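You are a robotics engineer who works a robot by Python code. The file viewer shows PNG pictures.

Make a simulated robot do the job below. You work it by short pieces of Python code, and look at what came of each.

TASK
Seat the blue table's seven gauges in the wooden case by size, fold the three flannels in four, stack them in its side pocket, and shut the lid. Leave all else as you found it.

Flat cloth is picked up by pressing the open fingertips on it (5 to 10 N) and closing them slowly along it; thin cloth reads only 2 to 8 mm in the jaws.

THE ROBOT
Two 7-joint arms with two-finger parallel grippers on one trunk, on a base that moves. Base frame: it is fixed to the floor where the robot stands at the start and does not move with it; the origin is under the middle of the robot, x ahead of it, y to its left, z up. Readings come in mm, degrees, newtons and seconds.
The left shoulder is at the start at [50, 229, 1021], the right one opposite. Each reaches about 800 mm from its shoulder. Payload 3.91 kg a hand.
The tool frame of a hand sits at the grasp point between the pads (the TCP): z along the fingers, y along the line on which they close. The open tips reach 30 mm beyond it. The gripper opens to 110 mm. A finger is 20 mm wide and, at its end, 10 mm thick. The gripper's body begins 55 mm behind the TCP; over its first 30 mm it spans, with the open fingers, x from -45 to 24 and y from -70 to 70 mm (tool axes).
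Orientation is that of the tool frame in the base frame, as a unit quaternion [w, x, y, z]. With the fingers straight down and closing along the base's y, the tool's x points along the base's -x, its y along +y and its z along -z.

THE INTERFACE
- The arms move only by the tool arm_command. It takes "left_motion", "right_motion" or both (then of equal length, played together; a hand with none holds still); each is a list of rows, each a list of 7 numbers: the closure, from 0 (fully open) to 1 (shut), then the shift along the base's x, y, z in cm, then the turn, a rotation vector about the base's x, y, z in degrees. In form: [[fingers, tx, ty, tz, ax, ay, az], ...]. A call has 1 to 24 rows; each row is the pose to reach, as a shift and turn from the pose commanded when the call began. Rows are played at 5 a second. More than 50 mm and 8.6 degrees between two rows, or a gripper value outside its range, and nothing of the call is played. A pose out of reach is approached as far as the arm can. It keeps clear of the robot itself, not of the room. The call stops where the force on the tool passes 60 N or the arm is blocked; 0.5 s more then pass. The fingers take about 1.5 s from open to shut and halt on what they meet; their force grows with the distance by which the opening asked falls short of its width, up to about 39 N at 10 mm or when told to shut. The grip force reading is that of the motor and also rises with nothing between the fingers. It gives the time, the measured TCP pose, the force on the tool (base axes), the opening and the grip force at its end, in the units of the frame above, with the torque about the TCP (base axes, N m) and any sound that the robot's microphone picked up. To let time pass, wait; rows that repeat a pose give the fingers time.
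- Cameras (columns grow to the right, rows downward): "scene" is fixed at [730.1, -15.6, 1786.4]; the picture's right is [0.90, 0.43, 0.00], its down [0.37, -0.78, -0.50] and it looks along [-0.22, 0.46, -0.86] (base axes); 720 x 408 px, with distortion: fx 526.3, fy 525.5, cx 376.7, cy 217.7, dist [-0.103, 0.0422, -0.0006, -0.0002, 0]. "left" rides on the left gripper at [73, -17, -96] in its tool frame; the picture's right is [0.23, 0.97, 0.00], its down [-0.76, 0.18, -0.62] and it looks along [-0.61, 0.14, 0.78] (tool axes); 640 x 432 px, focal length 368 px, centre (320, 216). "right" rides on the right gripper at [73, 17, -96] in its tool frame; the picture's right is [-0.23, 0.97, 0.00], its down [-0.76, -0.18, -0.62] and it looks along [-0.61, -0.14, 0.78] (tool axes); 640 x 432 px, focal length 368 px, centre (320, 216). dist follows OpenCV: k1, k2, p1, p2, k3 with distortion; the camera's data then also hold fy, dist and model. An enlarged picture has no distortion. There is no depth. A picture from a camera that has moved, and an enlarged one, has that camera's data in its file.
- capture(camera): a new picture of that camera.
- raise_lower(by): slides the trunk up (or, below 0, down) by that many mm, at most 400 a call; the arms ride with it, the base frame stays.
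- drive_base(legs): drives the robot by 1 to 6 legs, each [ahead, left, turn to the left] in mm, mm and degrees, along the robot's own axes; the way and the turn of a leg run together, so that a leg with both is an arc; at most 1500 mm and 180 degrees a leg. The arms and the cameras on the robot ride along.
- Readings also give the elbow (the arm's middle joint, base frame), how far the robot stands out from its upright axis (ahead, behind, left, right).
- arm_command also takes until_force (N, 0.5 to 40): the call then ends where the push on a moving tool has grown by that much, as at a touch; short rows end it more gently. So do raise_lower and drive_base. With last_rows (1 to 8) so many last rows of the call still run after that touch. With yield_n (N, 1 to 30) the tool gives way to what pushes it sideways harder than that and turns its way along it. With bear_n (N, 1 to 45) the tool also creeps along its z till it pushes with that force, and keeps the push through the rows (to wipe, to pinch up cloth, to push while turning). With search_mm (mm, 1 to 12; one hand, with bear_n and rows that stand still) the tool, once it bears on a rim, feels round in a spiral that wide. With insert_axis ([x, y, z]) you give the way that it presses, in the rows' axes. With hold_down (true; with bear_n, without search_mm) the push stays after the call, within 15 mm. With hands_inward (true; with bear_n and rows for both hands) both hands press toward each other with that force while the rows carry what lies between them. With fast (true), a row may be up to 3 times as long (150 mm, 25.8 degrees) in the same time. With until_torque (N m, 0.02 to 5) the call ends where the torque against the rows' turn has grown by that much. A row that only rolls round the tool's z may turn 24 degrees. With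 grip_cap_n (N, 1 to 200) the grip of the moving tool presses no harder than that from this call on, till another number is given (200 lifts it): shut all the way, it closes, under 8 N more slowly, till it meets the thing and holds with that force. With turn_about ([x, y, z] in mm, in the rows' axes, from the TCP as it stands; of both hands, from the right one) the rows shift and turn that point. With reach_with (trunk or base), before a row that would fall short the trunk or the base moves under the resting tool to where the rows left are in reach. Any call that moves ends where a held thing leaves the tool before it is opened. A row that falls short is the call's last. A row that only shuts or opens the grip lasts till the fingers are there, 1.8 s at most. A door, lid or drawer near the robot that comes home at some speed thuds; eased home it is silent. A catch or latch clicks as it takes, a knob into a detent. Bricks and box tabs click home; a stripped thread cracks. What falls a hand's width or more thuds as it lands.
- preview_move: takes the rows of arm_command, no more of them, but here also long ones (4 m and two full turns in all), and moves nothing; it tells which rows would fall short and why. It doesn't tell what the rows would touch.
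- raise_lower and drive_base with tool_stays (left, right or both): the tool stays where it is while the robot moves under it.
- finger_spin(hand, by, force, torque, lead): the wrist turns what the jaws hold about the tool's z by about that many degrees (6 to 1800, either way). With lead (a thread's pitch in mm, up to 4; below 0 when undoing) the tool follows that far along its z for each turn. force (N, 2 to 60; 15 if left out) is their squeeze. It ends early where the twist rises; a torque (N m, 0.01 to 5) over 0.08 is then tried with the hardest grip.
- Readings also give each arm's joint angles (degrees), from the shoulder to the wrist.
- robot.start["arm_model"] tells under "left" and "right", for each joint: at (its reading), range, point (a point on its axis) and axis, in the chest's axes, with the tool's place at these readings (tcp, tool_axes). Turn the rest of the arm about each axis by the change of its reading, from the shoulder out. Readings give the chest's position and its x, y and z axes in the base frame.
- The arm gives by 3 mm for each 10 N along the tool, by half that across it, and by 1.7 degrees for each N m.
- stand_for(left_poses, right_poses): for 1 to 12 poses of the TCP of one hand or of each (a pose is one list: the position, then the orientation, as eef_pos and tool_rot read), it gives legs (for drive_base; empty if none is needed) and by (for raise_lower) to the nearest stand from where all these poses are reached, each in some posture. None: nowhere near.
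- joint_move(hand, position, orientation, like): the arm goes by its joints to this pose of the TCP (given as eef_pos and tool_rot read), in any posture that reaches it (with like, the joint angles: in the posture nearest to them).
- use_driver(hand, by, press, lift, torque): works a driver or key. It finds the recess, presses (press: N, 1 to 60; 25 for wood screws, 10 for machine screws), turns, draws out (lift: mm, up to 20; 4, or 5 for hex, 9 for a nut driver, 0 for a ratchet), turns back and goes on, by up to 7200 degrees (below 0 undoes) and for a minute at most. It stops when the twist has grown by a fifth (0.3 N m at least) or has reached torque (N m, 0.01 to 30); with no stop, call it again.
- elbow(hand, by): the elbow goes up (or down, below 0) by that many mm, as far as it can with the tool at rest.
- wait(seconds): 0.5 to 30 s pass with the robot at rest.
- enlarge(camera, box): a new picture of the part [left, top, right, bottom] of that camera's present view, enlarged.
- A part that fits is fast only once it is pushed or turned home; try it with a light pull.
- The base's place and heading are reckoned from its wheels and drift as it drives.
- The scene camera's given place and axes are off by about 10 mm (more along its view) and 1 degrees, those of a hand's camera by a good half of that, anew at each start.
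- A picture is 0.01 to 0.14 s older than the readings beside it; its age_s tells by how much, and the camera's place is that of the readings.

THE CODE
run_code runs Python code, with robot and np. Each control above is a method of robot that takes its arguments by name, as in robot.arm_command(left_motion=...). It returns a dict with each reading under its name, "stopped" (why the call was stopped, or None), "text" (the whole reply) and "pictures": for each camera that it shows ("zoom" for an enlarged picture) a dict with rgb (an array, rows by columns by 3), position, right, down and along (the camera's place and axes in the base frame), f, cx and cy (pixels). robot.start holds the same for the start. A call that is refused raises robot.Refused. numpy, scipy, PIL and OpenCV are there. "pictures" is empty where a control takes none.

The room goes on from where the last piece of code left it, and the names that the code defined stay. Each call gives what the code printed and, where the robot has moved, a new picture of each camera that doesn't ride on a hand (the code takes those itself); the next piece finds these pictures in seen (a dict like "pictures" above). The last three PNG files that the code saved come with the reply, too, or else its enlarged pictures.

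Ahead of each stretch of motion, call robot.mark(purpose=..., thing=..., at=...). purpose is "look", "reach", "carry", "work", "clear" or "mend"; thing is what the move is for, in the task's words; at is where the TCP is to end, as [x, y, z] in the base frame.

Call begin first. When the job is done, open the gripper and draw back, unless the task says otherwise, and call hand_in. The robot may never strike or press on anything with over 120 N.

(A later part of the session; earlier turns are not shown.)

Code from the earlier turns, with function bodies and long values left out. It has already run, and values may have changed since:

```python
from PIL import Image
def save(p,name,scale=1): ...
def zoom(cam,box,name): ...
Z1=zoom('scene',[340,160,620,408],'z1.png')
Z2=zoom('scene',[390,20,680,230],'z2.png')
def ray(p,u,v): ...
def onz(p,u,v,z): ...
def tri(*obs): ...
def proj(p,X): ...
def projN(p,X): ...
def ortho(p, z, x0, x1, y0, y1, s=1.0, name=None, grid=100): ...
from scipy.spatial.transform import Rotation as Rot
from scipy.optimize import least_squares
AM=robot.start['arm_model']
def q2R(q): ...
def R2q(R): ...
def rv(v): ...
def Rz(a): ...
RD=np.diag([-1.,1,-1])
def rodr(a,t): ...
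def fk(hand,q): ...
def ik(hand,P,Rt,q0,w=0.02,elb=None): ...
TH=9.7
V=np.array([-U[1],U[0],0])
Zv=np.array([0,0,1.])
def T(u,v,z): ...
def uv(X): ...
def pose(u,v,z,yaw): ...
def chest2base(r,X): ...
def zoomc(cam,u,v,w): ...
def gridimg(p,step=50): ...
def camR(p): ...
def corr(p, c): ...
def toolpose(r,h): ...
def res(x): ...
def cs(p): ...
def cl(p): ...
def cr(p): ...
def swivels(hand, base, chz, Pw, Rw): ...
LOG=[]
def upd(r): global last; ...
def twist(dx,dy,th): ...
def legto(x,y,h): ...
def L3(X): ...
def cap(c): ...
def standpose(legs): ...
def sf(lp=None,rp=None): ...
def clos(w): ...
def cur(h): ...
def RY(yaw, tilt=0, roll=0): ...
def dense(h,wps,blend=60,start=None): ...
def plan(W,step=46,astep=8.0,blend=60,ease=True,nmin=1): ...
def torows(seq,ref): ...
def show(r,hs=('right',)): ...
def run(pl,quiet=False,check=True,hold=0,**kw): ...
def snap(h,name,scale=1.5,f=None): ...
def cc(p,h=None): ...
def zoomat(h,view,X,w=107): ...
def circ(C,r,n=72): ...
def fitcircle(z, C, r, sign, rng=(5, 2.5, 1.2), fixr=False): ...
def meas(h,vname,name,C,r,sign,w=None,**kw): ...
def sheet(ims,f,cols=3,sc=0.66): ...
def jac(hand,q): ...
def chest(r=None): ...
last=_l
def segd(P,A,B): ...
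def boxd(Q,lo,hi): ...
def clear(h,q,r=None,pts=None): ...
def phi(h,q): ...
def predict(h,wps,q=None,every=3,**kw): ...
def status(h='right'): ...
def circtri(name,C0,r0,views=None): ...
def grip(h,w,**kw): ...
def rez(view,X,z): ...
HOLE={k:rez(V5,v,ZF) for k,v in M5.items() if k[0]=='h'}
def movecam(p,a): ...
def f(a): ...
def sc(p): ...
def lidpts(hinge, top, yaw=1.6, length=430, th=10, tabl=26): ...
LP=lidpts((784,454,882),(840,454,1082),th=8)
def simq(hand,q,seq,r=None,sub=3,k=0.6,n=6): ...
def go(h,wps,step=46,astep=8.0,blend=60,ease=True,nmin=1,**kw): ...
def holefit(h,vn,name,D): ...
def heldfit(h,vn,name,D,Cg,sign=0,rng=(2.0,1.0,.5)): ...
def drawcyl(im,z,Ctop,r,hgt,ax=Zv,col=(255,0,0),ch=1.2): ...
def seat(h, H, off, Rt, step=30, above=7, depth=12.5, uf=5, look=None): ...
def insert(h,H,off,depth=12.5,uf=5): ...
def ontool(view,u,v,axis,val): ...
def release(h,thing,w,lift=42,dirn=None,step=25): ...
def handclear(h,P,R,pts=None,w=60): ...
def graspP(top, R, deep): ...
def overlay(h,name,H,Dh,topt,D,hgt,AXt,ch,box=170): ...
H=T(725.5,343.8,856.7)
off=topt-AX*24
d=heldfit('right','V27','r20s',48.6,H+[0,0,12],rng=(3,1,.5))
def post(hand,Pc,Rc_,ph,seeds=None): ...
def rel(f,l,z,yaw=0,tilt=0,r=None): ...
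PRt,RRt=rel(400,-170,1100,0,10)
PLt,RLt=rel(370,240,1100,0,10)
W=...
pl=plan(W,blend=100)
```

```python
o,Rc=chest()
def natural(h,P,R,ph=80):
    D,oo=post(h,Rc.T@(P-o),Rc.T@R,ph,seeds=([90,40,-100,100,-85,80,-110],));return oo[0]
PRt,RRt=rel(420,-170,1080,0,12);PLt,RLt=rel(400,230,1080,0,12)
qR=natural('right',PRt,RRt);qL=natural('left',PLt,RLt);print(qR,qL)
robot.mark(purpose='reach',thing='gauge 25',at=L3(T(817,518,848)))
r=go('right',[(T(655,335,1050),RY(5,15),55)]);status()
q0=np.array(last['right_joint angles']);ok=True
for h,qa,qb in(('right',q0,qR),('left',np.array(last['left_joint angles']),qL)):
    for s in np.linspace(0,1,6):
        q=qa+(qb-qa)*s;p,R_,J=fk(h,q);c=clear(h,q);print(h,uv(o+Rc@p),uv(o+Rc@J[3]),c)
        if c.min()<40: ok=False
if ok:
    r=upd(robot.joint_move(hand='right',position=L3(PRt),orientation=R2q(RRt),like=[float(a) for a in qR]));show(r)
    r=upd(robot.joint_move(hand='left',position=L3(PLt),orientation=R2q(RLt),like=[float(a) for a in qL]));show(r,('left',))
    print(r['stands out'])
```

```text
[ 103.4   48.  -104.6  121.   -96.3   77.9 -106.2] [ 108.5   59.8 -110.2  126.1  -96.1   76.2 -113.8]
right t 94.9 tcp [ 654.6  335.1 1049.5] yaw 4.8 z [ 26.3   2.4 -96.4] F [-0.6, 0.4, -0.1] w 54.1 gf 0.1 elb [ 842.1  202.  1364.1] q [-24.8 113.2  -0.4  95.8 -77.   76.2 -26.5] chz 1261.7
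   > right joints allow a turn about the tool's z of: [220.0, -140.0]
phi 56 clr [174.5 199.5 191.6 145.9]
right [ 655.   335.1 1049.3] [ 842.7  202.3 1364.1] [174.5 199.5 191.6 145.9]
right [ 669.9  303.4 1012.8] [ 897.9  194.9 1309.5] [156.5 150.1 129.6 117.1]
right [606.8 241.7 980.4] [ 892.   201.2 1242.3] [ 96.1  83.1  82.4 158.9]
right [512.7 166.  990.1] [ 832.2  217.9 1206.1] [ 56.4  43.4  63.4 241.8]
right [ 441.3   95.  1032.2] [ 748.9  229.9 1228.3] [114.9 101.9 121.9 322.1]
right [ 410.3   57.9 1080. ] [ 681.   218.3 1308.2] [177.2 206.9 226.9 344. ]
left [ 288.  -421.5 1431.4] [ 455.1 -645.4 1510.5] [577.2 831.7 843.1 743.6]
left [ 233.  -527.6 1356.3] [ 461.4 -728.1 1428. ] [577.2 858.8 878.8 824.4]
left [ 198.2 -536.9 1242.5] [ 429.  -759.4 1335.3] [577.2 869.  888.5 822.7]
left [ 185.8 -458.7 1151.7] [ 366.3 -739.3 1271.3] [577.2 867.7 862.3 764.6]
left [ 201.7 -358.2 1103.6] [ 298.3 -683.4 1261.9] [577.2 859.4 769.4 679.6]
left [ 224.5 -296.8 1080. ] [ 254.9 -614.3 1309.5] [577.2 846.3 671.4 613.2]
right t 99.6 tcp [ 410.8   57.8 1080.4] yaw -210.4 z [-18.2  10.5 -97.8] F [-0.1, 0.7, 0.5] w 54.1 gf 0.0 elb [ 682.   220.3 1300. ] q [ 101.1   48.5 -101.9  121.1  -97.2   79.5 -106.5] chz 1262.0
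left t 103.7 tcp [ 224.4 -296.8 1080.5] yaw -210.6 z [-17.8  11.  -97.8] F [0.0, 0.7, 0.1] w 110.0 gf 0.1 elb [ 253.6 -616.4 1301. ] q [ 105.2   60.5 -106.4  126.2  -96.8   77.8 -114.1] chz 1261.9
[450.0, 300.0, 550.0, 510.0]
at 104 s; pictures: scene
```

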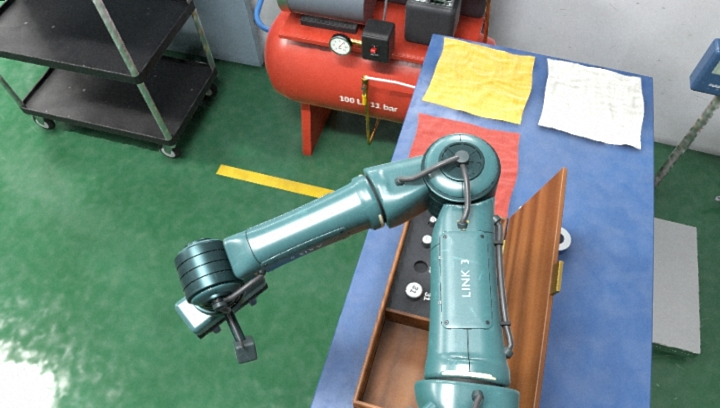

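```python
def legs_via(pts):
    x,y,h=last['robot x, y, heading'];legs=[];tr=[]
    for u,v,hh in pts:
        X=T(u,v,0);d=Rz(-h)@np.array([X[0]-x,X[1]-y,0]);lg=twist(d[0],d[1],(hh+TH-h+180)%360-180);legs.append([round(a,1) for a in lg])
        for s in np.linspace(0.1,1,10):
            tt=np.radians(lg[2]*s);dd=np.array(lg[:2])*s
            if abs(tt)>1e-6: dd=np.array([[np.sin(tt),-(1-np.cos(tt))],[1-np.cos(tt),np.sin(tt)]])/tt@dd
            dd=Rz(h)[:2,:2]@dd;tr.append((x+dd[0],y+dd[1],h+lg[2]*s))
        x,y,h=X[0],X[1],h+lg[2]
    return legs,tr
legs,tr=legs_via([(150,60,40),(255,660,1.5)])
print(legs)
x0,y0,h0=last['robot x, y, heading'];hp=Rz(-h0)@(cur('right')[0]-[x0,y0,0])
for x,y,h in tr[::2]: print(uv(np.array([x,y,0]))[:2],'leg dist %.0f'%np.linalg.norm(np.array([x,y,0])-T(555,40,0)),'hand',uv(np.array([x,y,0])+Rz(h)@hp))
r=upd(robot.drive_base(legs=legs));show(r,('right','left'));print(r['robot x, y, heading'])
W1=snap('right','W1',1.5,'r.png');W1l=snap('left','W1l',1.5,'l.png')
```

```text
[[473.7, 589.8, -109.5], [316.7, 533.9, -38.5]]
[ 613.  -321.6] leg dist 366 hand [ 411.2   84.3 1080.1]
[ 462.7 -318.5] leg dist 370 hand [ 426.8  133.4 1080.1]
[ 324.3 -259.6] leg dist 378 hand [ 459.5  173.1 1080.1]
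[ 217.9 -153.3] leg dist 389 hand [ 504.7  197.7 1080.1]
[158.8 -15. ] leg dist 400 hand [ 555.9  203.6 1080.1]
[142.  121.5] leg dist 421 hand [ 581.7  231.5 1080.1]
[138.5 245.5] leg dist 464 hand [ 589.   295.6 1080.1]
[151.6 368.9] leg dist 520 hand [ 604.8  358.2 1080.1]
[181.2 489.4] leg dist 585 hand [ 628.8  418.  1080.1]
[226.6 604.8] leg dist 653 hand [ 660.6  474.1 1080.1]
right t 114.2 tcp [ 717.   466.6 1080.1] yaw 0.3 z [ 21.    0.3 -97.8] F [0.1, -0.7, 0.7] w 54.1 gf 0.0 elb [ 565.6  188.5 1299. ] q [ 100.7   48.6 -101.5  121.   -97.3   79.7 -106.6] chz 1261.9
left t 114.2 tcp [ 695.2  867.  1080.6] yaw 0.4 z [ 21.    0.5 -97.8] F [0.2, -0.5, 0.0] w 110.0 gf 0.1 elb [ 507.9 1125.5 1301.1] q [ 105.1   60.4 -106.4  126.3  -97.1   78.1 -113.8] chz 1261.9
   > cut short: leg 1
[186.3, 675.8, 9.9]
at 114 s; pictures: scene, r.png, l.png
```

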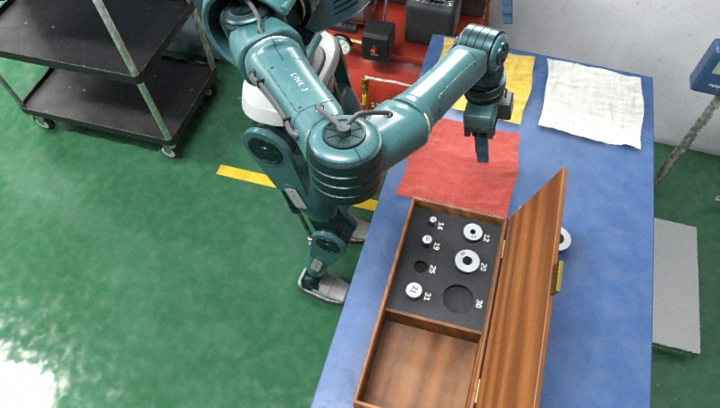

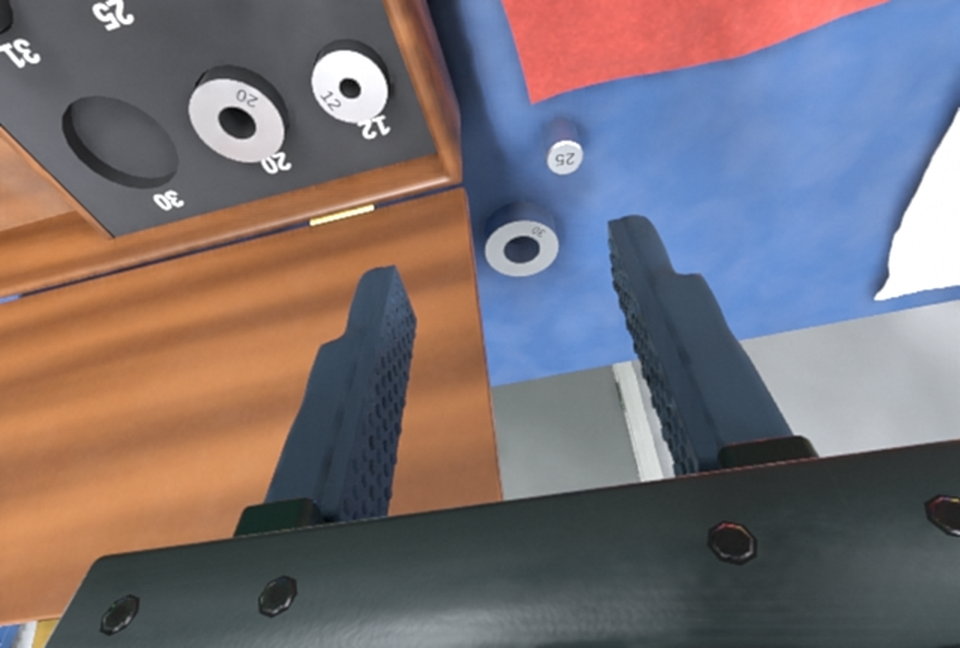

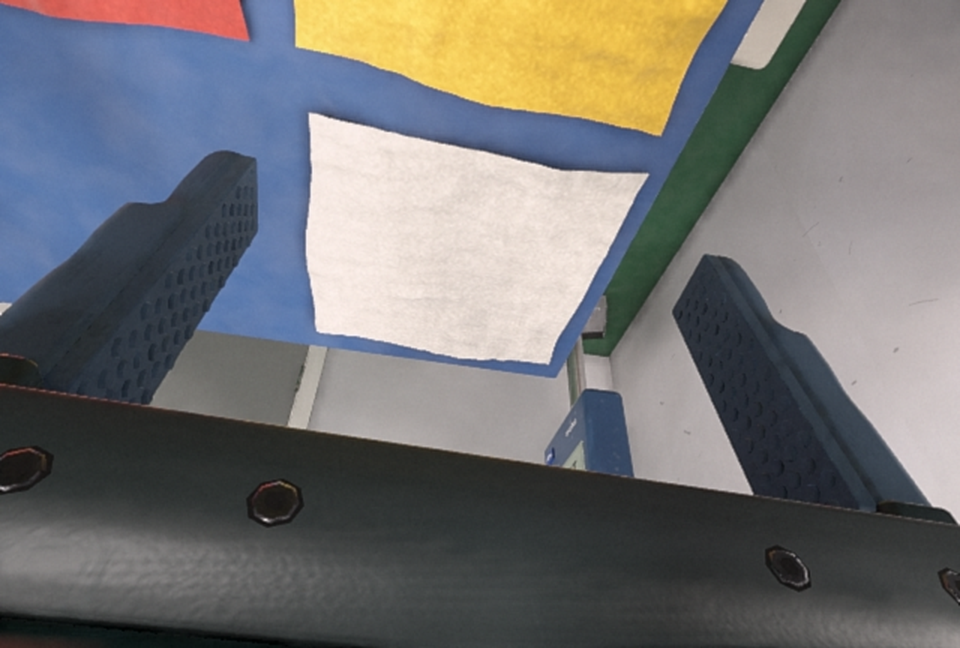

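```python
print(LOG[-1][-600:])
print(uv(np.array(last['robot x, y, heading'][:2]+[0])))
ims=[];N1={}
for nm,px,z,rad,sg in(('h30',(120,142),857,30,1),('r20',(237,121),868.5,24.3,-1),('r12',(350,86),868.5,19.2,-1),('g25',(565,158),831,11.5,-1),('r30',(521,248),823,29.2,-1)):
    C,rr_,im=meas('right','W1',nm,onz(cc(W1),px[0]/1.5,px[1]/1.5,z),rad,sg);ims.append(im);N1[nm]=C
sheet(ims,'a.png')
S2=cap('scene');ZS=zoomc('scene',340,150,240);save(ZS,'b.png',1.5)
old=np.array([T(726.6,266.5,0),T(725.5,343.8,0),T(721,410.8,0),T(817.3,518.6,0),T(897.5,476,0)])[:,:2];new=np.array([N1[k][:2] for k in('h30','r20','r12','g25','r30')])
def rigid(a,b):
    ca,cb=a.mean(0),b.mean(0);A=a-ca;B=b-cb;t=np.arctan2((A[:,0]*B[:,1]-A[:,1]*B[:,0]).sum(),(A*B).sum());Rr=Rz(np.degrees(t));tt=np.r_[cb,0]-Rr@np.r_[ca,0]
    print('turn %.2f'%np.degrees(t),'res',np.linalg.norm((a@Rr[:2,:2].T+tt[:2])-b,axis=1));return Rr,tt
RR1,tt1=rigid(old,new)
def mv(X): return np.array(X)@RR1.T+tt1
print('table front',[uv(mv(onz(sc(p),u,v,799))) for p,u,v in((Z1,80,408),(Z2,157,38),(Z2,585,116))])
```

```text
right_eef_pos: [628.1, 580.7, 1080.1]
right_tool_rot: [0.105, -0.087, 0.991, 0.01]
right_contact_force: [0.1, -0.7, 0.7]
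right_wrist_torque: [0.09, 0.04, 0.02]
right_grip_width: 54.1
right_grip_force: 0.0
right_joint angles: [100.7, 48.6, -101.5, 121.0, -97.3, 79.7, -106.6]
right_elbow: [525.8, 281.1, 1299.0]
trunk travel left (down, up): [-482.0, 21.0]
robot x, y, heading: [186.3, 675.8, 9.9]
stands out: [450.0, 300.0, 550.0, 510.0]
chest position: [184.4, 675.9, 1261.9]
chest axes: [[0.9843, 0.1763, 0.0003], [-0.1763, 0.9843, 0.0001], [-0.0003, -0.0002, 1.0]]
stops so far: 1
cut short: leg 1
[297.5 634.7   0. ]
W1 h30 [751.3 246.9 857. ] d=60.56 n 77
W1 r20 [750.4 324.9 868.5] d=48.82 n 86
W1 r12 [747.7 392.2 868.5] d=38.68 n 86
W1 g25 [846.1 500.3 831. ] d=25.15 n 68
W1 r30 [928.6 457.1 823. ] d=59.54 n 84
turn -0.78 res [1.6 1.7 0.8 1.1 3.3]
table front [array([542.6, -15.7, 799. ]), array([ 524. , 1029.3,  799. ]), array([1132., 1037.,  799.])]
at 114 s; pictures: a.png, b.png
```

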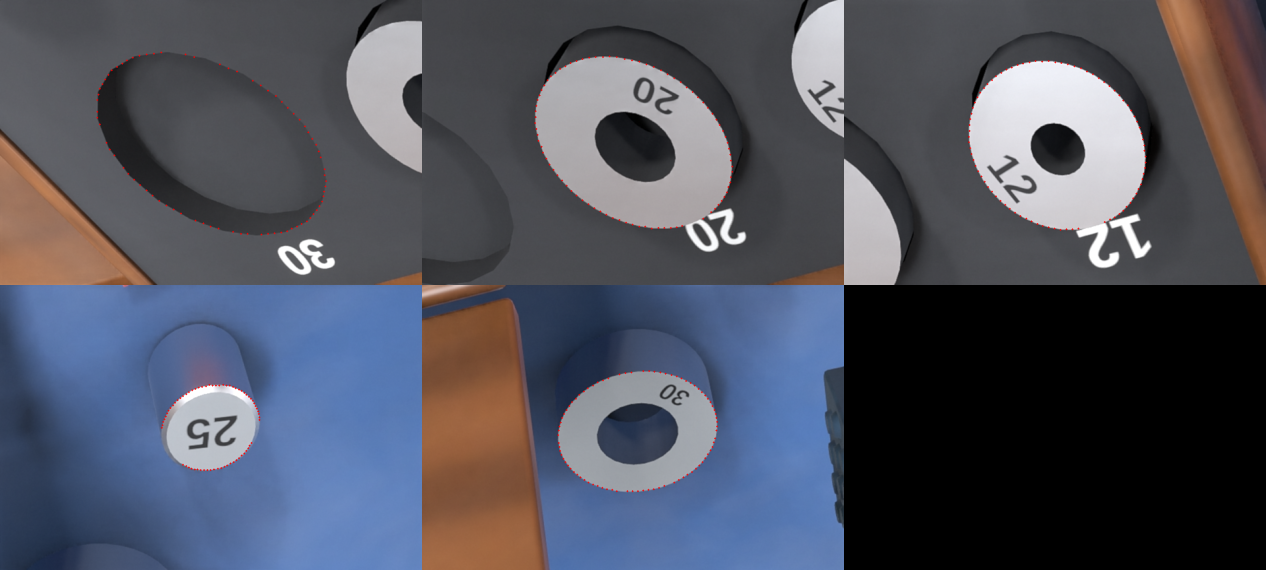

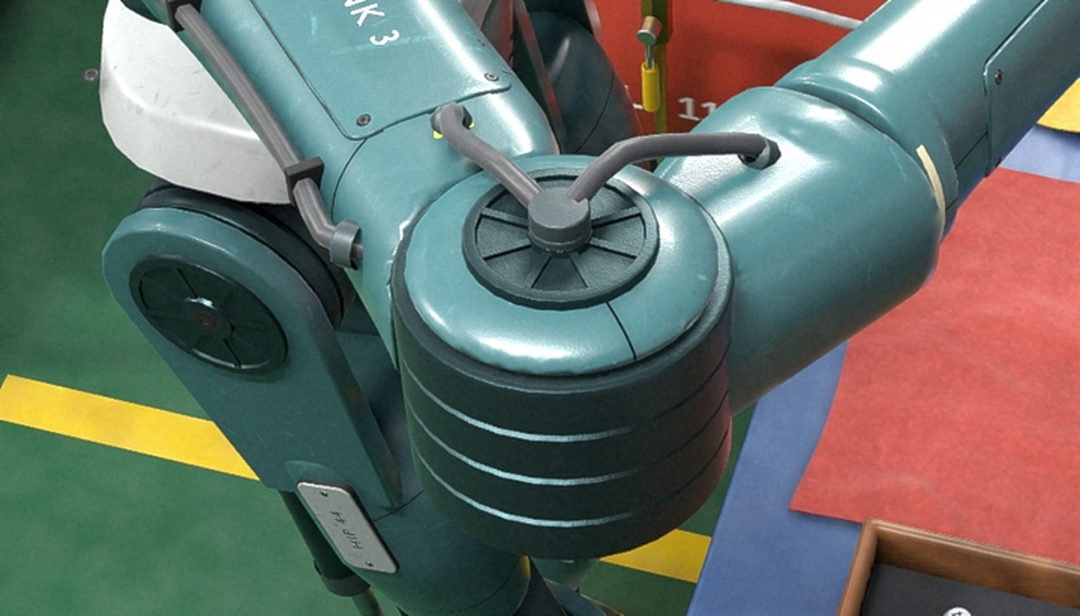

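```python
def mvcam(p,Rr,tt):
    q=dict(p);q['position']=Rr@np.array(p['position'])+tt
    for k in('right','down','along'): q[k]=Rr@np.array(p[k])
    return q
def s2(p): return mvcam(sc(p),RR1,tt1)
for nm,(u,v),vv in(('hip',(268,149),635-165),('knee',(328,243),635-160),('knee front',(348,243),635-130),('thigh',(350,215),635-110),('lthigh',(362,97),635+110),('toe',(347,293),635-100)):
    o,d=ray(s2(S2),u,v);t=(vv-o@V)/(d@V);print(nm,uv(o+t*d))
legs,tr=legs_via([(356,688,0.8)]);print(legs)
x0,y0,h0=last['robot x, y, heading'];print('hand after',uv(cur('right')[0])+[58,53,0])
r=upd(robot.drive_base(legs=legs));show(r,('right','left'));print(uv(np.array(r['robot x, y, heading'][:2]+[0])),r['robot x, y, heading'])
W2=snap('right','W2',1.5,'r.png');W2l=snap('left','W2l',1.5,'l.png')
```

```text
hip [274.4 470.  876.3]
knee [376.1 475.  473. ]
knee front [424.5 505.  444. ]
thigh [431.4 525.  574.2]
lthigh [404.6 745.  798.6]
toe [382.2 535.  -36. ]
[[59.0, 52.7, 0.6]]
hand after [ 775.   519.6 1080.1]
right t 118.3 tcp [ 769.6  517.2 1080.1] yaw 0.8 z [ 21.    0.4 -97.8] F [0.4, -0.3, 0.8] w 54.1 gf 0.2 elb [ 621.8  237.6 1299. ] q [ 100.7   48.6 -101.5  121.   -97.3   79.7 -106.6] chz 1261.9
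left t 118.3 tcp [ 744.3  917.5 1080.3] yaw 0.8 z [ 21.    0.4 -97.8] F [0.5, -0.8, -0.1] w 110.0 gf 0.1 elb [ 553.8 1174.3 1301. ] q [ 105.1   60.4 -106.4  126.3  -97.1   78.1 -113.8] chz 1261.9
   > stopped in leg 1: the robot was blocked (the scanner: something stands in the base's way); the commanded pose is now the measured one
[346.5 685.8   0. ] [226.0, 734.4, 10.8]
at 118 s; pictures: scene, r.png, l.png
```

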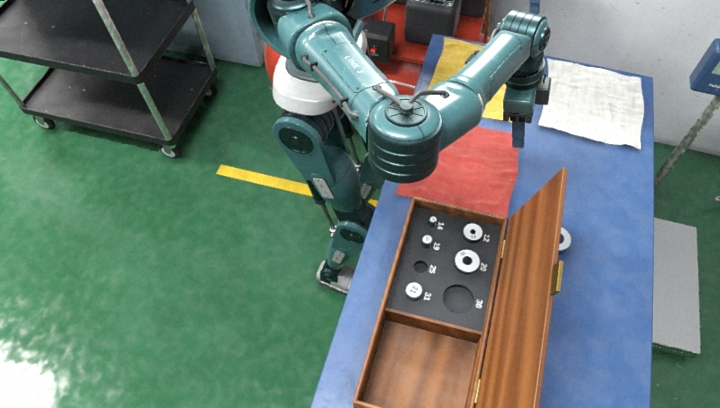

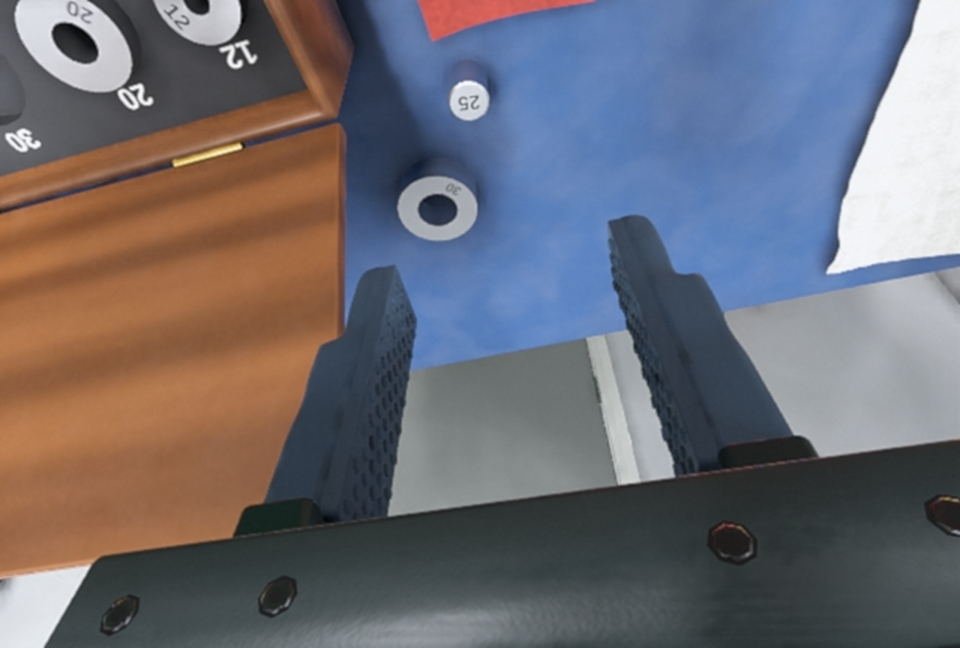

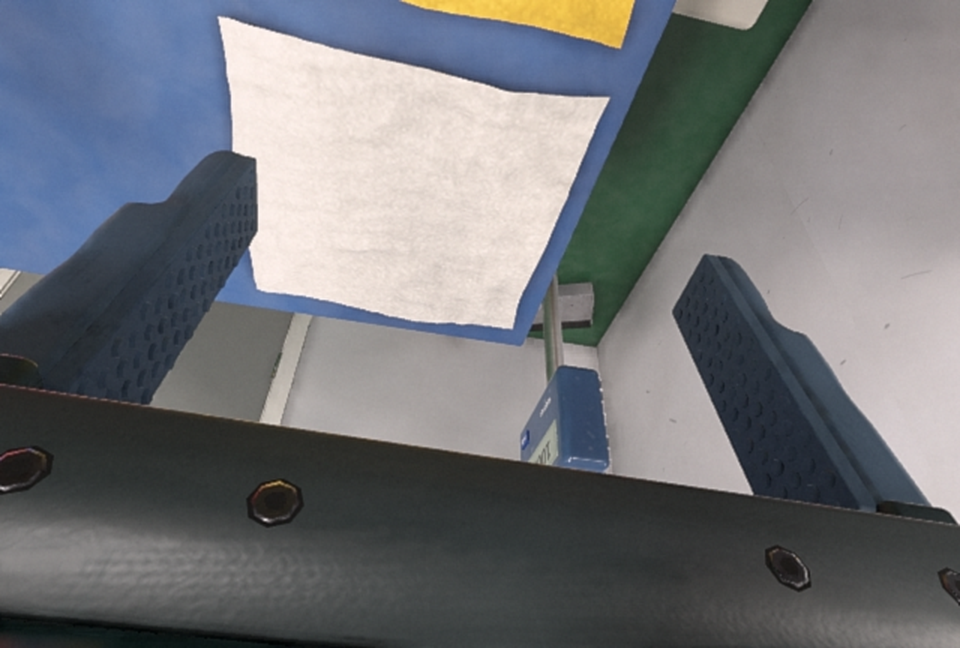

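```python
ims=[];N2={}
for nm,px,z,rad,sg in(('r20',(74,43),868.5,24.3,-1),('g25',(469,102),831,11.5,-1),('r30',(437,208),823,29.4,-1)):
    C,rr_,im=meas('right','W2',nm,onz(cc(W2),px[0]/1.5,px[1]/1.5,z),rad,sg);ims.append(im);N2[nm]=C
sheet(ims,'a.png')
dsh=np.mean([N2[k]-N1[k] for k in N2],0);print('shift',uv(dsh))
tt1=tt1+dsh
HOLE2={k:mv(v) for k,v in HOLE.items()};LP_old=LP;LP=mv(LP_old)
print({k:uv(v) for k,v in HOLE2.items()},uv(LP[0]),uv(LP[20*88]))
print('lid left edge',uv(onz(cc(W2),340/1.5,124/1.5,884)),uv(tri((cc(W1),466/1.5,189/1.5),(cc(W2),340/1.5,124/1.5))[0]))
G25=N2['g25'].copy();R30=N2['r30'].copy()
for tilt in(15,25,35,42):
    print(tilt,'g25',[int(handclear('right',graspP(G25,RY(y,tilt),15),RY(y,tilt))) for y in range(-120,21,20)],'r30',[int(handclear('right',graspP(R30,RY(y,tilt),9),RY(y,tilt),w=80)) for y in range(-120,21,20)])
Rg=RY(-25,18);Pg=graspP(G25,Rg,14);ax=-Rg[:,2]
qs=predict('right',[(Pg+ax*130+T(0,15,0),Rg),(Pg,Rg)],every=2)
Rp=RY(-5,18);Pp=graspP(HOLE2['h25']+[0,0,20],Rp,14)
print()
_l=last;last=dict(last);last['right_eef_pos']=list(Pg);last['right_tool_rot']=R2q(Rg)
qs=predict('right',[(Pg+T(-40,15,125),Rg),(T(720,490,975),Rp),(Pp+[0,0,80],Rp),(Pp,Rp)],q=qs[-1],every=2);last=_l
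```

```text
W2 r20 [748.1 323.8 868.5] d=48.48 n 71
W2 g25 [843.4 498.8 831. ] d=24.81 n 67
W2 r30 [925.3 455.2 823. ] d=59.29 n 89
shift [-2.7 -1.4  0. ]
{'h31': array([665.2, 235. , 857.5]), 'h25': array([664.3, 293.3, 857.5]), 'h19': array([663.5, 345.6, 857.5]), 'h14': array([662.8, 393.9, 857.5]), 'h30': array([749.2, 247.5, 857.5]), 'h12': array([747.4, 392.3, 857.5]), 'h20': array([748.3, 325.9, 857. ])} [809.2 433.6 882. ] [ 865.2  434.4 1082. ]
lid left edge [811.1 435.  884. ] [803.2 440.3 899.9]
15 g25 [43, 45, 39, 34, 18, 8, 4, 0] r30 [64, 49, 33, 25, 13, -2, -21, -31]
25 g25 [59, 62, 56, 48, 33, 13, 5, 0] r30 [78, 62, 45, 28, 13, 0, -23, -43]
35 g25 [76, 78, 72, 61, 47, 25, 5, 0] r30 [91, 75, 53, 36, 15, 0, -23, -43]
42 g25 [84, 83, 76, 65, 51, 32, 9, 0] r30 [91, 78, 61, 40, 18, 0, -23, -40]
0 [ 773.9  519.8 1063.8] err 0 phi 82 elb [ 628.   243.4 1292. ] clr [263.5 250.5 193.1  72.4] [  99.   47. -103.  121. -101.   79. -101.]
2 [ 789.4  528.4 1004.7] err 0 phi 80 elb [ 649.9  267.5 1262.9] clr [229.5 216.5 156.1  60.4] [  92.   41. -106.  116. -112.   77.  -83.]
4 [807.8 525.6 938.2] err 0 phi 80 elb [ 660.3  286.  1226.4] clr [203.6 190.6 117.3  42.5] [  84.   37. -109.  107. -121.   74.  -75.]
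6 [830.  507.1 862.5] err 0 phi 78 elb [ 658.6  296.3 1187.6] clr [188.8 175.8  77.9  18. ] [  75.   35. -111.   95. -126.   65.  -78.]
7 [835.  502.7 845.5] err 0 phi 78 elb [ 657.6  299.6 1177.8] clr [185.4 172.4  69.2  12.2] [  73.   34. -111.   92. -127.   63.  -80.]

0 [827.5 505.6 869.1] err 0 phi 79 elb [ 655.7  291.4 1188.3] clr [191.7 178.7  80.1  19.5] [  75.   36. -110.   97. -127.   66.  -79.]
2 [794.3 513.  952.2] err 0 phi 82 elb [ 647.4  267.7 1225.7] clr [212.4 199.4 127.   40.7] [  83.   41. -106.  112. -122.   77.  -75.]
4 [741.1 495.1 973.6] err 0 phi 82 elb [ 611.7  226.3 1238.9] clr [249.5 236.5 170.3  74.7] [  85.   52. -108.  127. -125.   75.  -85.]
6 [698.8 426.  974. ] err 0 phi 81 elb [ 524.2  168.8 1244.5] clr [333.1 320.1 198.4 105.1] [  85.   71. -111.  137. -129.   70.  -99.]
8 [670.4 340.2 972.3] err 0 phi 78 elb [ 413.6  143.2 1254. ] clr [441.6 429.1 226.3 129.8] [  83.   92. -110.  137. -127.   62. -119.]
10 [655.1 294.1 912.4] err 0 phi 68 elb [ 397.7  142.9 1255.5] clr [452.7 444.5 225.5 132.6] [  75.   95. -115.  129. -134.   48. -122.]
11 [655.1 294.1 892. ] err 0 phi 65 elb [ 411.6  143.2 1251.1] clr [442.5 430.  220.  133.4] [  72.   92. -116.  126. -138.   45. -118.]
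at 118 s; pictures: a.png
```

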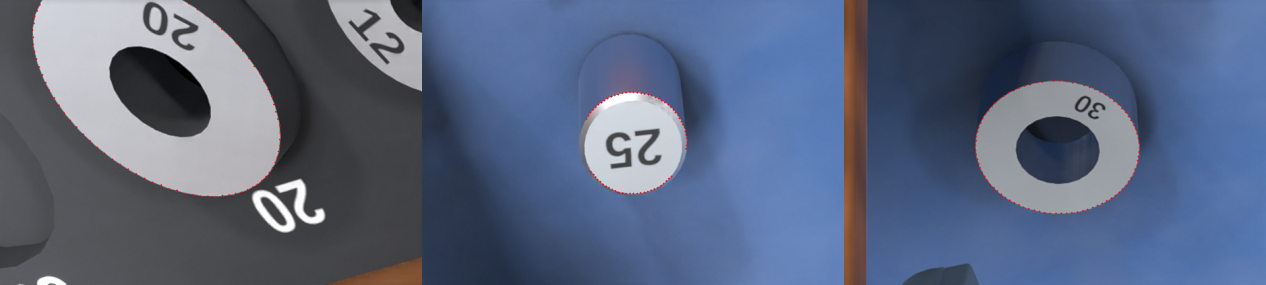

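```python
Rg=RY(-65,18);Pg=graspP(G25,Rg,14);ax=-Rg[:,2]
wp=[(Pg+ax*140+T(-10,10,0),RY(-50,17),50),(Pg+ax*45,Rg,50)]
qs=predict('right',wp,every=3)
if min(clear('right',q).min() for q in qs)>25:
    r=go('right',wp);status()
    W3=snap('right','W3',1.5,'r.png')
    d=heldfit('right','W3','g25',25,G25-[0,0,1.2],rng=(4,1.2,.6));print(uv(d[0]),uv(d[1]))
    Image.fromarray(d[2]).save('a.png')
```

```text
0 [ 773.1  520.4 1071.8] err 0 phi 82 elb [ 627.9  243.9 1295.6] clr [265.7 252.7 199.   75.8] [ 100.   47. -102.  120.  -99.   80. -101.]
3 [ 791.6  537.9 1026.5] err 0 phi 81 elb [ 659.2  281.1 1274.7] clr [230.3 217.3 169.   76. ] [  94.   38. -105.  114. -106.   82.  -75.]
6 [808.  546.9 982.5] err 0 phi 80 elb [ 679.   315.2 1248.4] clr [206.  193.  139.4  81. ] [  88.   31. -106.  104. -110.   84.  -53.]
9 [833.7 519.8 888.3] err 0 phi 79 elb [ 680.   333.2 1196.4] clr [173.9 160.9  80.8  52.5] [  78.   27. -109.   88. -115.   78.  -45.]
right t 120.8 tcp [833.4 519.5 887.6] yaw -65.0 z [ 13.1 -27.8 -95.2] F [0.7, -0.6, 0.6] w 51.2 gf 0.0 elb [ 680.7  333.  1199.1] q [  78.5   27.2 -109.7   88.1 -114.2   77.3  -44.5] chz 1262.0
   > right joints allow a turn about the tool's z of: [250.0, -130.0]
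phi 78 clr [174.5 161.5  80.7  52.3]
W3 g25 [840.3 495.2 829.8] d=25.76 n 82
   in tool [-5.9 -4.1 62.7] by size [-3.2 -3.5 57.6]
[840.3 495.2 829.8] [839.  499.2 833.7]
at 121 s; pictures: scene, r.png, a.png
```

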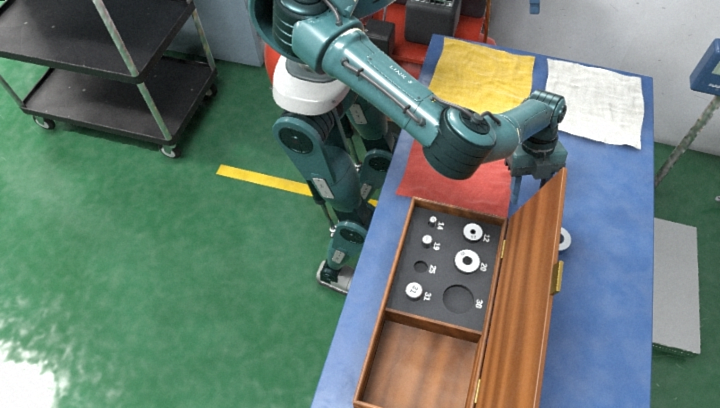

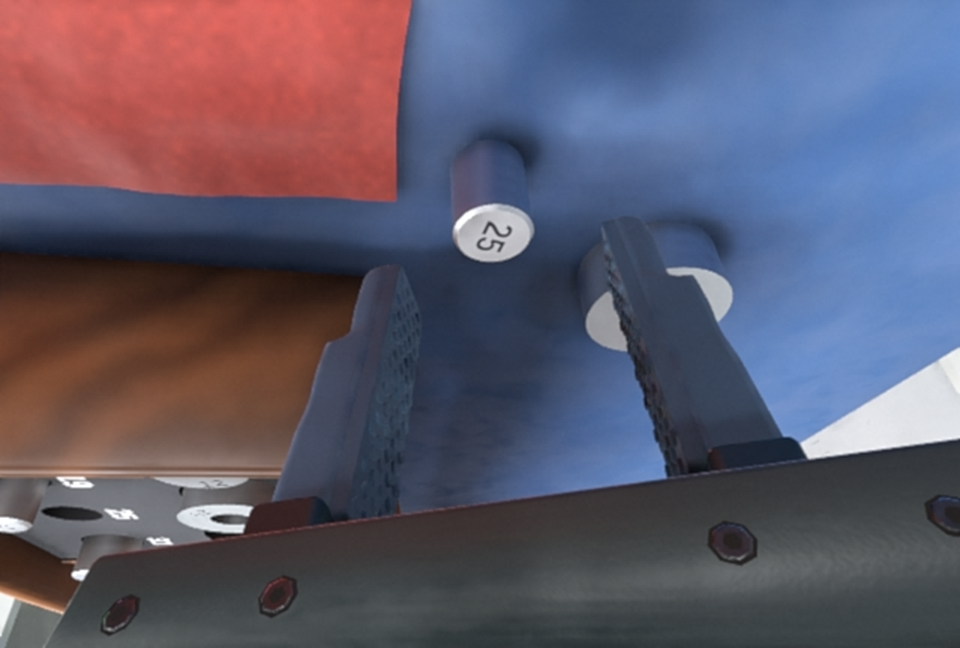

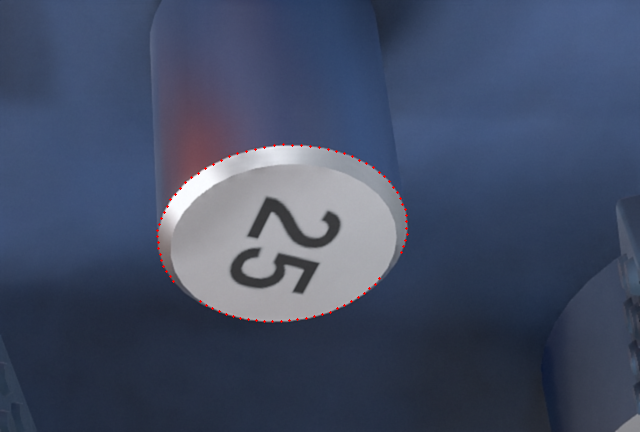

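```python
d=heldfit('right','W3','g25',22.6,d[0]+[0,0,1.2],rng=(1.0,.6,.4));print(uv(d[0]),uv(d[1]));im1=d[2]
top=d[1];assert abs(top[2]-832)<4
dn=ax.copy();dn[2]=0;dn/=np.linalg.norm(dn)
Pg=graspP(top,Rg,14.5)-dn*2
r=go('right',[(Pg,Rg,40)],step=24)
r=grip('right',16)
W4=snap('right','W4');P,R=cur('right');AX=R.T@Zv;g0=R.T@(top-P);print(g0)
assert 22<r['right_grip_width']<26
Rp=RY(-55,18);Pp=graspP(HOLE2['h25']+[0,0,20],Rp,14.5)
robot.mark(purpose='carry',thing='gauge 25',at=L3(Pp))
wp=[(P+T(-20,25,118),Rg),(T(715,490,968),Rp),(Pp+T(-4,8,66),Rp)]
qs=predict('right',wp,every=2)
if min(clear('right',q).min() for q in qs)>25:
    r=go('right',wp);status()
    W5=snap('right','W5',1.5,'r.png');P,R=cur('right')
    HOLE_old=dict(HOLE);HOLE=dict(HOLE2)
    a=holefit('right','W5','h25',27.4)
    d2=heldfit('right','W5','g25h',22.6,P+R@[g0[0],0,g0[2]],rng=(1.1,.7,.4))
    sheet([im1,a[2],d2[2]],'a.png',3,.66)
```

```text
W3 g25 [840.3 495.1 831. ] d=23.20 n 90
   in tool [-6.4 -4.1 61.5] by size [-3.9 -3.6 57.1]
[840.3 495.1 831. ] [839.2 498.7 834.4]
right t 121.9 tcp [837.  505.4 849.7] yaw -65.0 z [ 13.1 -27.8 -95.2] F [0.4, -0.6, 0.5] w 39.1 gf 0.1 elb [ 676.4  335.9 1178.8] q [  74.6   26.7 -111.1   82.9 -116.5   72.8  -46.3] chz 1262.0
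   > right joints allow a turn about the tool's z of: [250.0, -130.0]
right t 122.7 tcp [837.1 505.3 849.6] yaw -65.0 z [ 13.1 -27.8 -95.2] F [0.6, -0.8, 0.5] w 24.0 gf 30.9 elb [ 676.4  335.9 1178.8] q [  74.6   26.8 -111.1   82.9 -116.6   72.7  -46.2] chz 1262.0
   > left_mean force: [0.41, -0.47, -0.06]
   > right_mean force: [0.47, -0.68, 0.51]
   > right joints allow a turn about the tool's z of: [250.0, -130.0]
[-1.9 -0.9 16.5]
0 [833.1 510.2 873. ] err 0 phi 78 elb [ 677.   329.9 1190.3] clr [173.4 160.4  74.6  42.7] [  77.   28. -110.   87. -116.   76.  -45.]
2 [806.1 522.1 953.8] err 0 phi 81 elb [ 675.2  310.7 1230. ] clr [197.2 184.2 115.7  67.6] [  84.   32. -106.  101. -111.   85.  -41.]
4 [729.9 487.7 967.4] err 0 phi 80 elb [ 640.5  256.4 1242. ] clr [225.6 212.6 165.1  78.8] [  87.   44. -110.  123. -116.   86.  -39.]
6 [688.9 411.1 963.4] err 0 phi 79 elb [ 566.   190.7 1245.6] clr [294.2 281.2 182.4  82.9] [  87.   62. -115.  133. -124.   84.  -47.]
8 [661.2 327.6 958.6] err 0 phi 77 elb [ 463.1  149.4 1249.2] clr [393.4 380.4 207.1 109.3] [  86.   83. -116.  135. -129.   78.  -62.]
9 [655.  308.9 957.5] err 0 phi 77 elb [ 439.6  145.4 1250.4] clr [416.4 403.4 213.  115.3] [  84.   87. -114.  135. -130.   76.  -67.]
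right t 125.1 tcp [653.7 309.1 956.7] yaw -55.3 z [ 18.2 -25.4 -95. ] F [0.8, -0.3, -0.8] w 24.0 gf 31.4 elb [ 439.8  145.9 1253.1] q [  87.4   87.  -118.4  135.1 -131.    75.3  -65.6] chz 1264.3
   > right joints allow a turn about the tool's z of: [230.0, -100.0]
phi 76 clr [417.  404.  214.8 116.3]
W5 h25 [664.9 288.7 857.5] d=27.62 n 75
   by size [664.1 290.3 859.8]
W5 g25h [657.9 303.5 941.6] d=22.64 n 90
   in tool [-1.9  0.2 16.6] by size [-1.6  0.3 16. ]
at 125 s; pictures: scene, r.png, a.png
```

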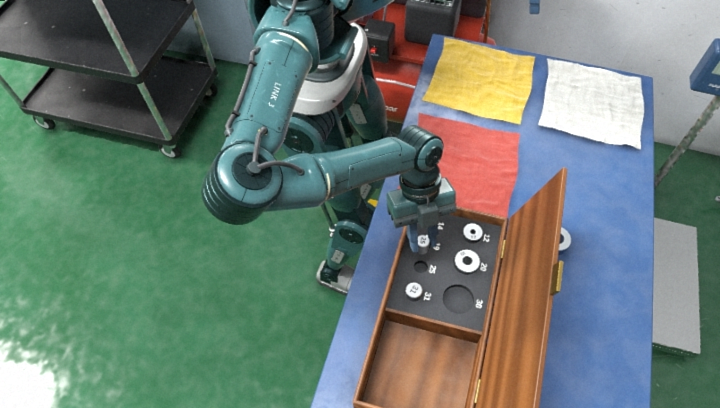

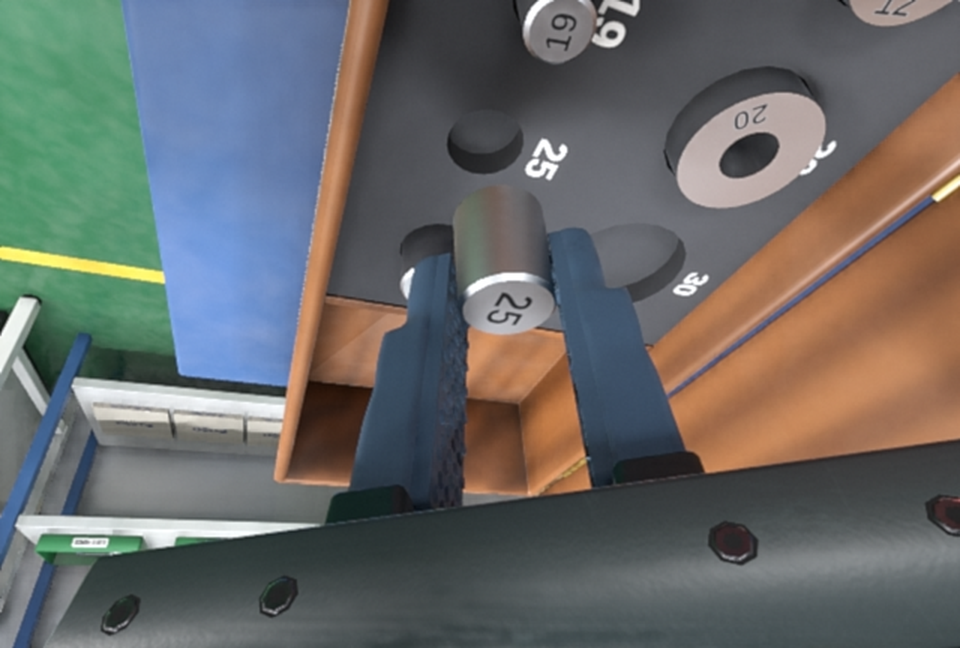

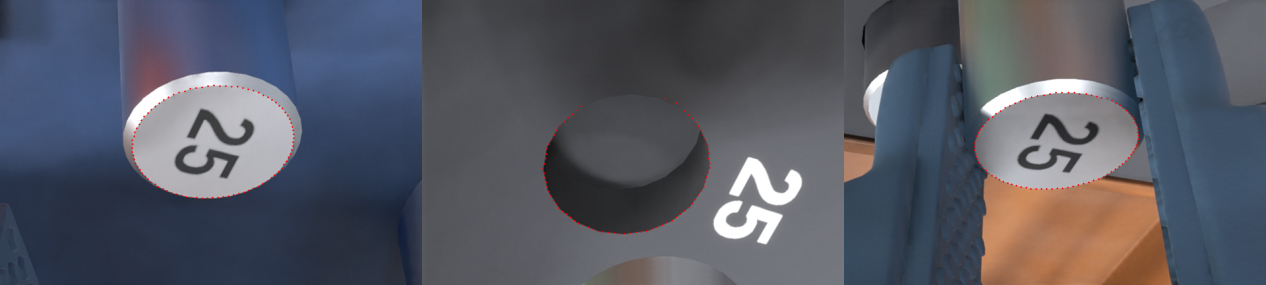

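```python
H=T(664.2,290.1,859.5);topt=np.array([-1.7,0.2,16.2]);off=topt-AX*32
r=seat('right',H,off,Rp,look=True)
overlay('right','W6',H,27.4,topt,25,32,AX,1.2,box=160)
```

```text
residual [-0.5 -0.  -7.4]
phi 71 clr [398.2 385.2 195.3 100.4]
px/mm 9.316260945531704
at 126 s; pictures: scene, b.png
```

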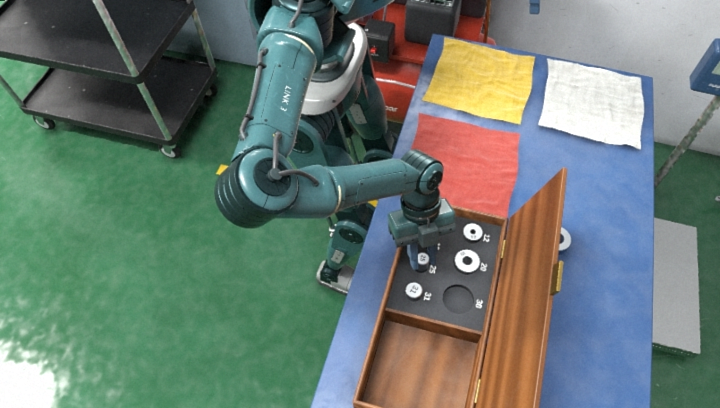

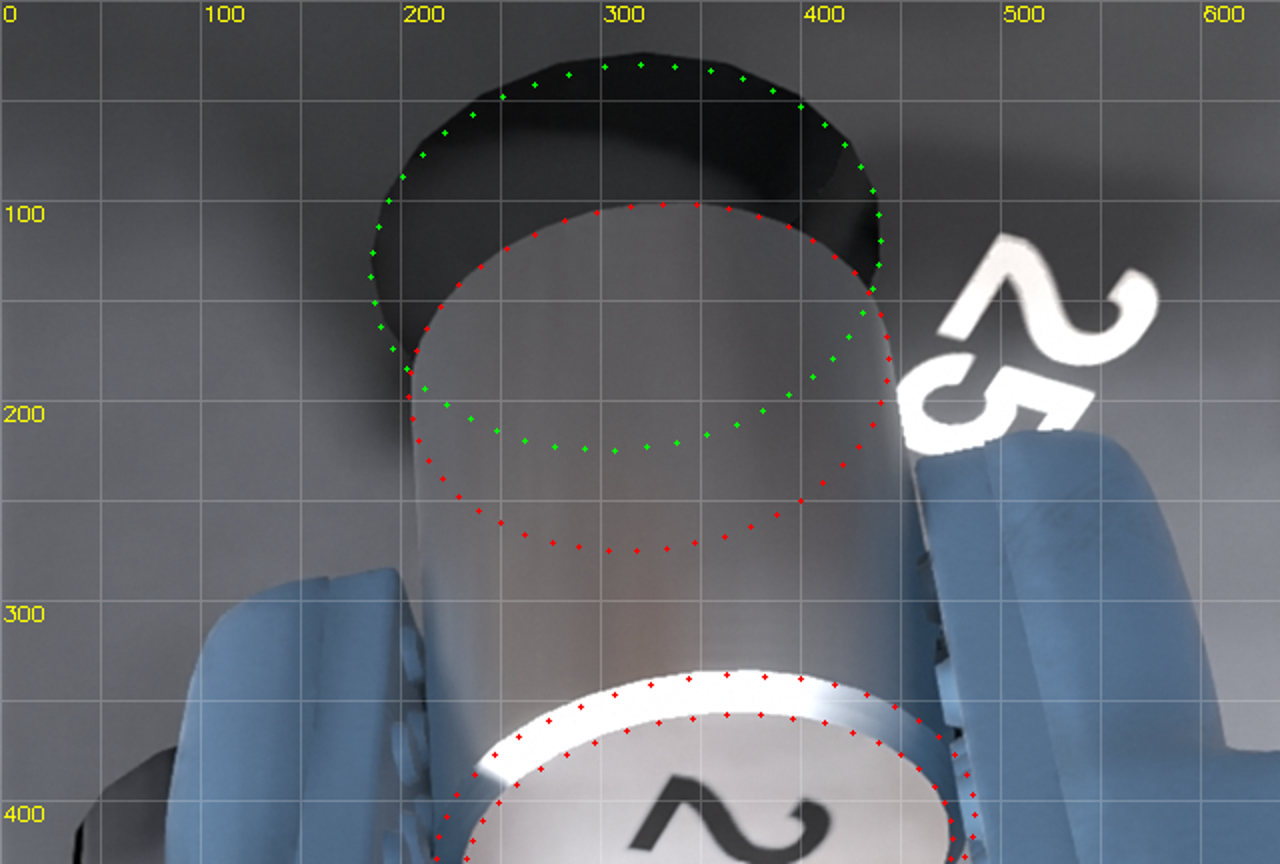

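```python
P,R=cur('right');dn=R[:,0].copy();dn[2]=0;dn/=np.linalg.norm(dn)
r=insert('right',H+dn*0.6,off)
W7=snap('right','W7',1.5,'r.png')
P,R=cur('right')
R30=T(922.5,455,825)
for yaw,tilt in((-85,25),(-75,30)):
    Rg=RY(yaw,tilt);Pg=graspP(R30,Rg,9);ax=-Rg[:,2]
    wp=[(P+[0,0,45],R),(T(690,480,965),RY(-65,22)),(T(880,560,950),Rg),(Pg+ax*50,Rg),(Pg,Rg)]
    qs=predict('right',wp,every=2,blend=[0,70,60,0]);print()
```

```text
right t 128.0 tcp [660.3 296.  894.8] yaw -54.8 z [ 17.4 -25.4 -95.1] F [0.3, -0.3, 1.0] w 24.0 gf 30.9 elb [ 468.  151. 1242.] q [  79.5   81.1 -121.7  125.7 -137.6   65.7  -61.9] chz 1264.2
   > right joints allow a turn about the tool's z of: [230.0, -110.0]
   > stopped in row 6 (right hand): the force on the tool changed by as much as was asked; the commanded pose now lies on the row's line, as far along as the tool got
bottom below foam 11.6 lateral [ 0.2 -0.1]
0 [660.3 296.  918.6] err 0 phi 72 elb [ 453.5  148.1 1246.6] clr [401.8 388.8 197.  101.4] [  80.   84. -118.  129. -135.   69.  -65.]
2 [670.6 359.8 948.5] err 0 phi 79 elb [ 511.1  164.6 1237.4] clr [343.2 330.2 193.2  96.6] [  80.   73. -111.  134. -131.   82.  -51.]
4 [688.  443.6 959.5] err 0 phi 85 elb [ 601.5  221.2 1217.4] clr [250.2 237.2 188.   82.1] [  78.   53. -106.  131. -124.   94.  -33.]
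6 [747.2 503.9 960.5] err 0 phi 86 elb [ 659.7  290.2 1211.5] clr [198.1 185.1 148.2  70.3] [  79.   36. -103.  114. -116.   97.  -27.]
8 [826.6 537.5 954.2] err 0 phi 85 elb [ 690.   352.8 1211.7] clr [173.9 160.9 111.2  79.9] [  80.   24. -102.   89. -111.   95.  -31.]
10 [897.8 527.7 922.2] err 0 phi 82 elb [ 699.4  399.8 1196.9] clr [157.1 144.1  77.9  73.8] [  78.   15. -103.   63. -110.   89.  -40.]
12 [920.7 475.8 860.8] err 0 phi 79 elb [ 691.1  403.2 1165.4] clr [148.4 135.4  34.6  47.9] [  72.   14. -105.   49. -112.   79.  -50.]
13 [921.4 467.6 843.2] err 0 phi 79 elb [ 688.1  407.6 1155.2] clr [146.9 133.9  30.   46.4] [  70.   13. -106.   45. -112.   77.  -51.]

0 [660.3 296.  918.4] err 0 phi 72 elb [ 453.6  148.2 1246.6] clr [401.7 388.7 197.  101.4] [  80.   84. -118.  129. -135.   69.  -65.]
2 [670.5 359.  948.4] err 0 phi 79 elb [ 510.1  164.2 1237.6] clr [344.2 331.2 193.3  96.8] [  80.   73. -111.  134. -131.   82.  -51.]
4 [687.4 442.2 959.3] err 0 phi 85 elb [ 599.9  219.8 1217.7] clr [251.7 238.7 188.2  82.5] [  78.   53. -106.  131. -125.   93.  -33.]
6 [745.1 502.8 960.6] err 0 phi 86 elb [ 660.3  290.8 1212.3] clr [198.1 185.1 152.5  72.1] [  80.   36. -104.  115. -118.   97.  -29.]
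8 [823.8 536.3 954.4] err 0 phi 83 elb [ 691.1  354.5 1214.7] clr [174.8 161.8 118.5  74.5] [  81.   23. -104.   92. -115.   96.  -34.]
10 [893.9 530.8 921.6] err 0 phi 79 elb [ 700.4  401.5 1199.9] clr [158.  145.   88.8  68.5] [  79.   14. -107.   68. -115.   89.  -44.]
12 [916.1 478.8 858.7] err 0 phi 76 elb [ 691.2  399.3 1167.7] clr [149.4 136.4  47.3  44.2] [  73.   15. -109.   55. -117.   79.  -51.]
13 [918.6 469.5 842. ] err 0 phi 76 elb [ 688.3  402.7 1157.7] clr [147.8 134.8  41.2  42.9] [  71.   14. -110.   52. -118.   76.  -52.]
at 128 s; pictures: scene, r.png
```

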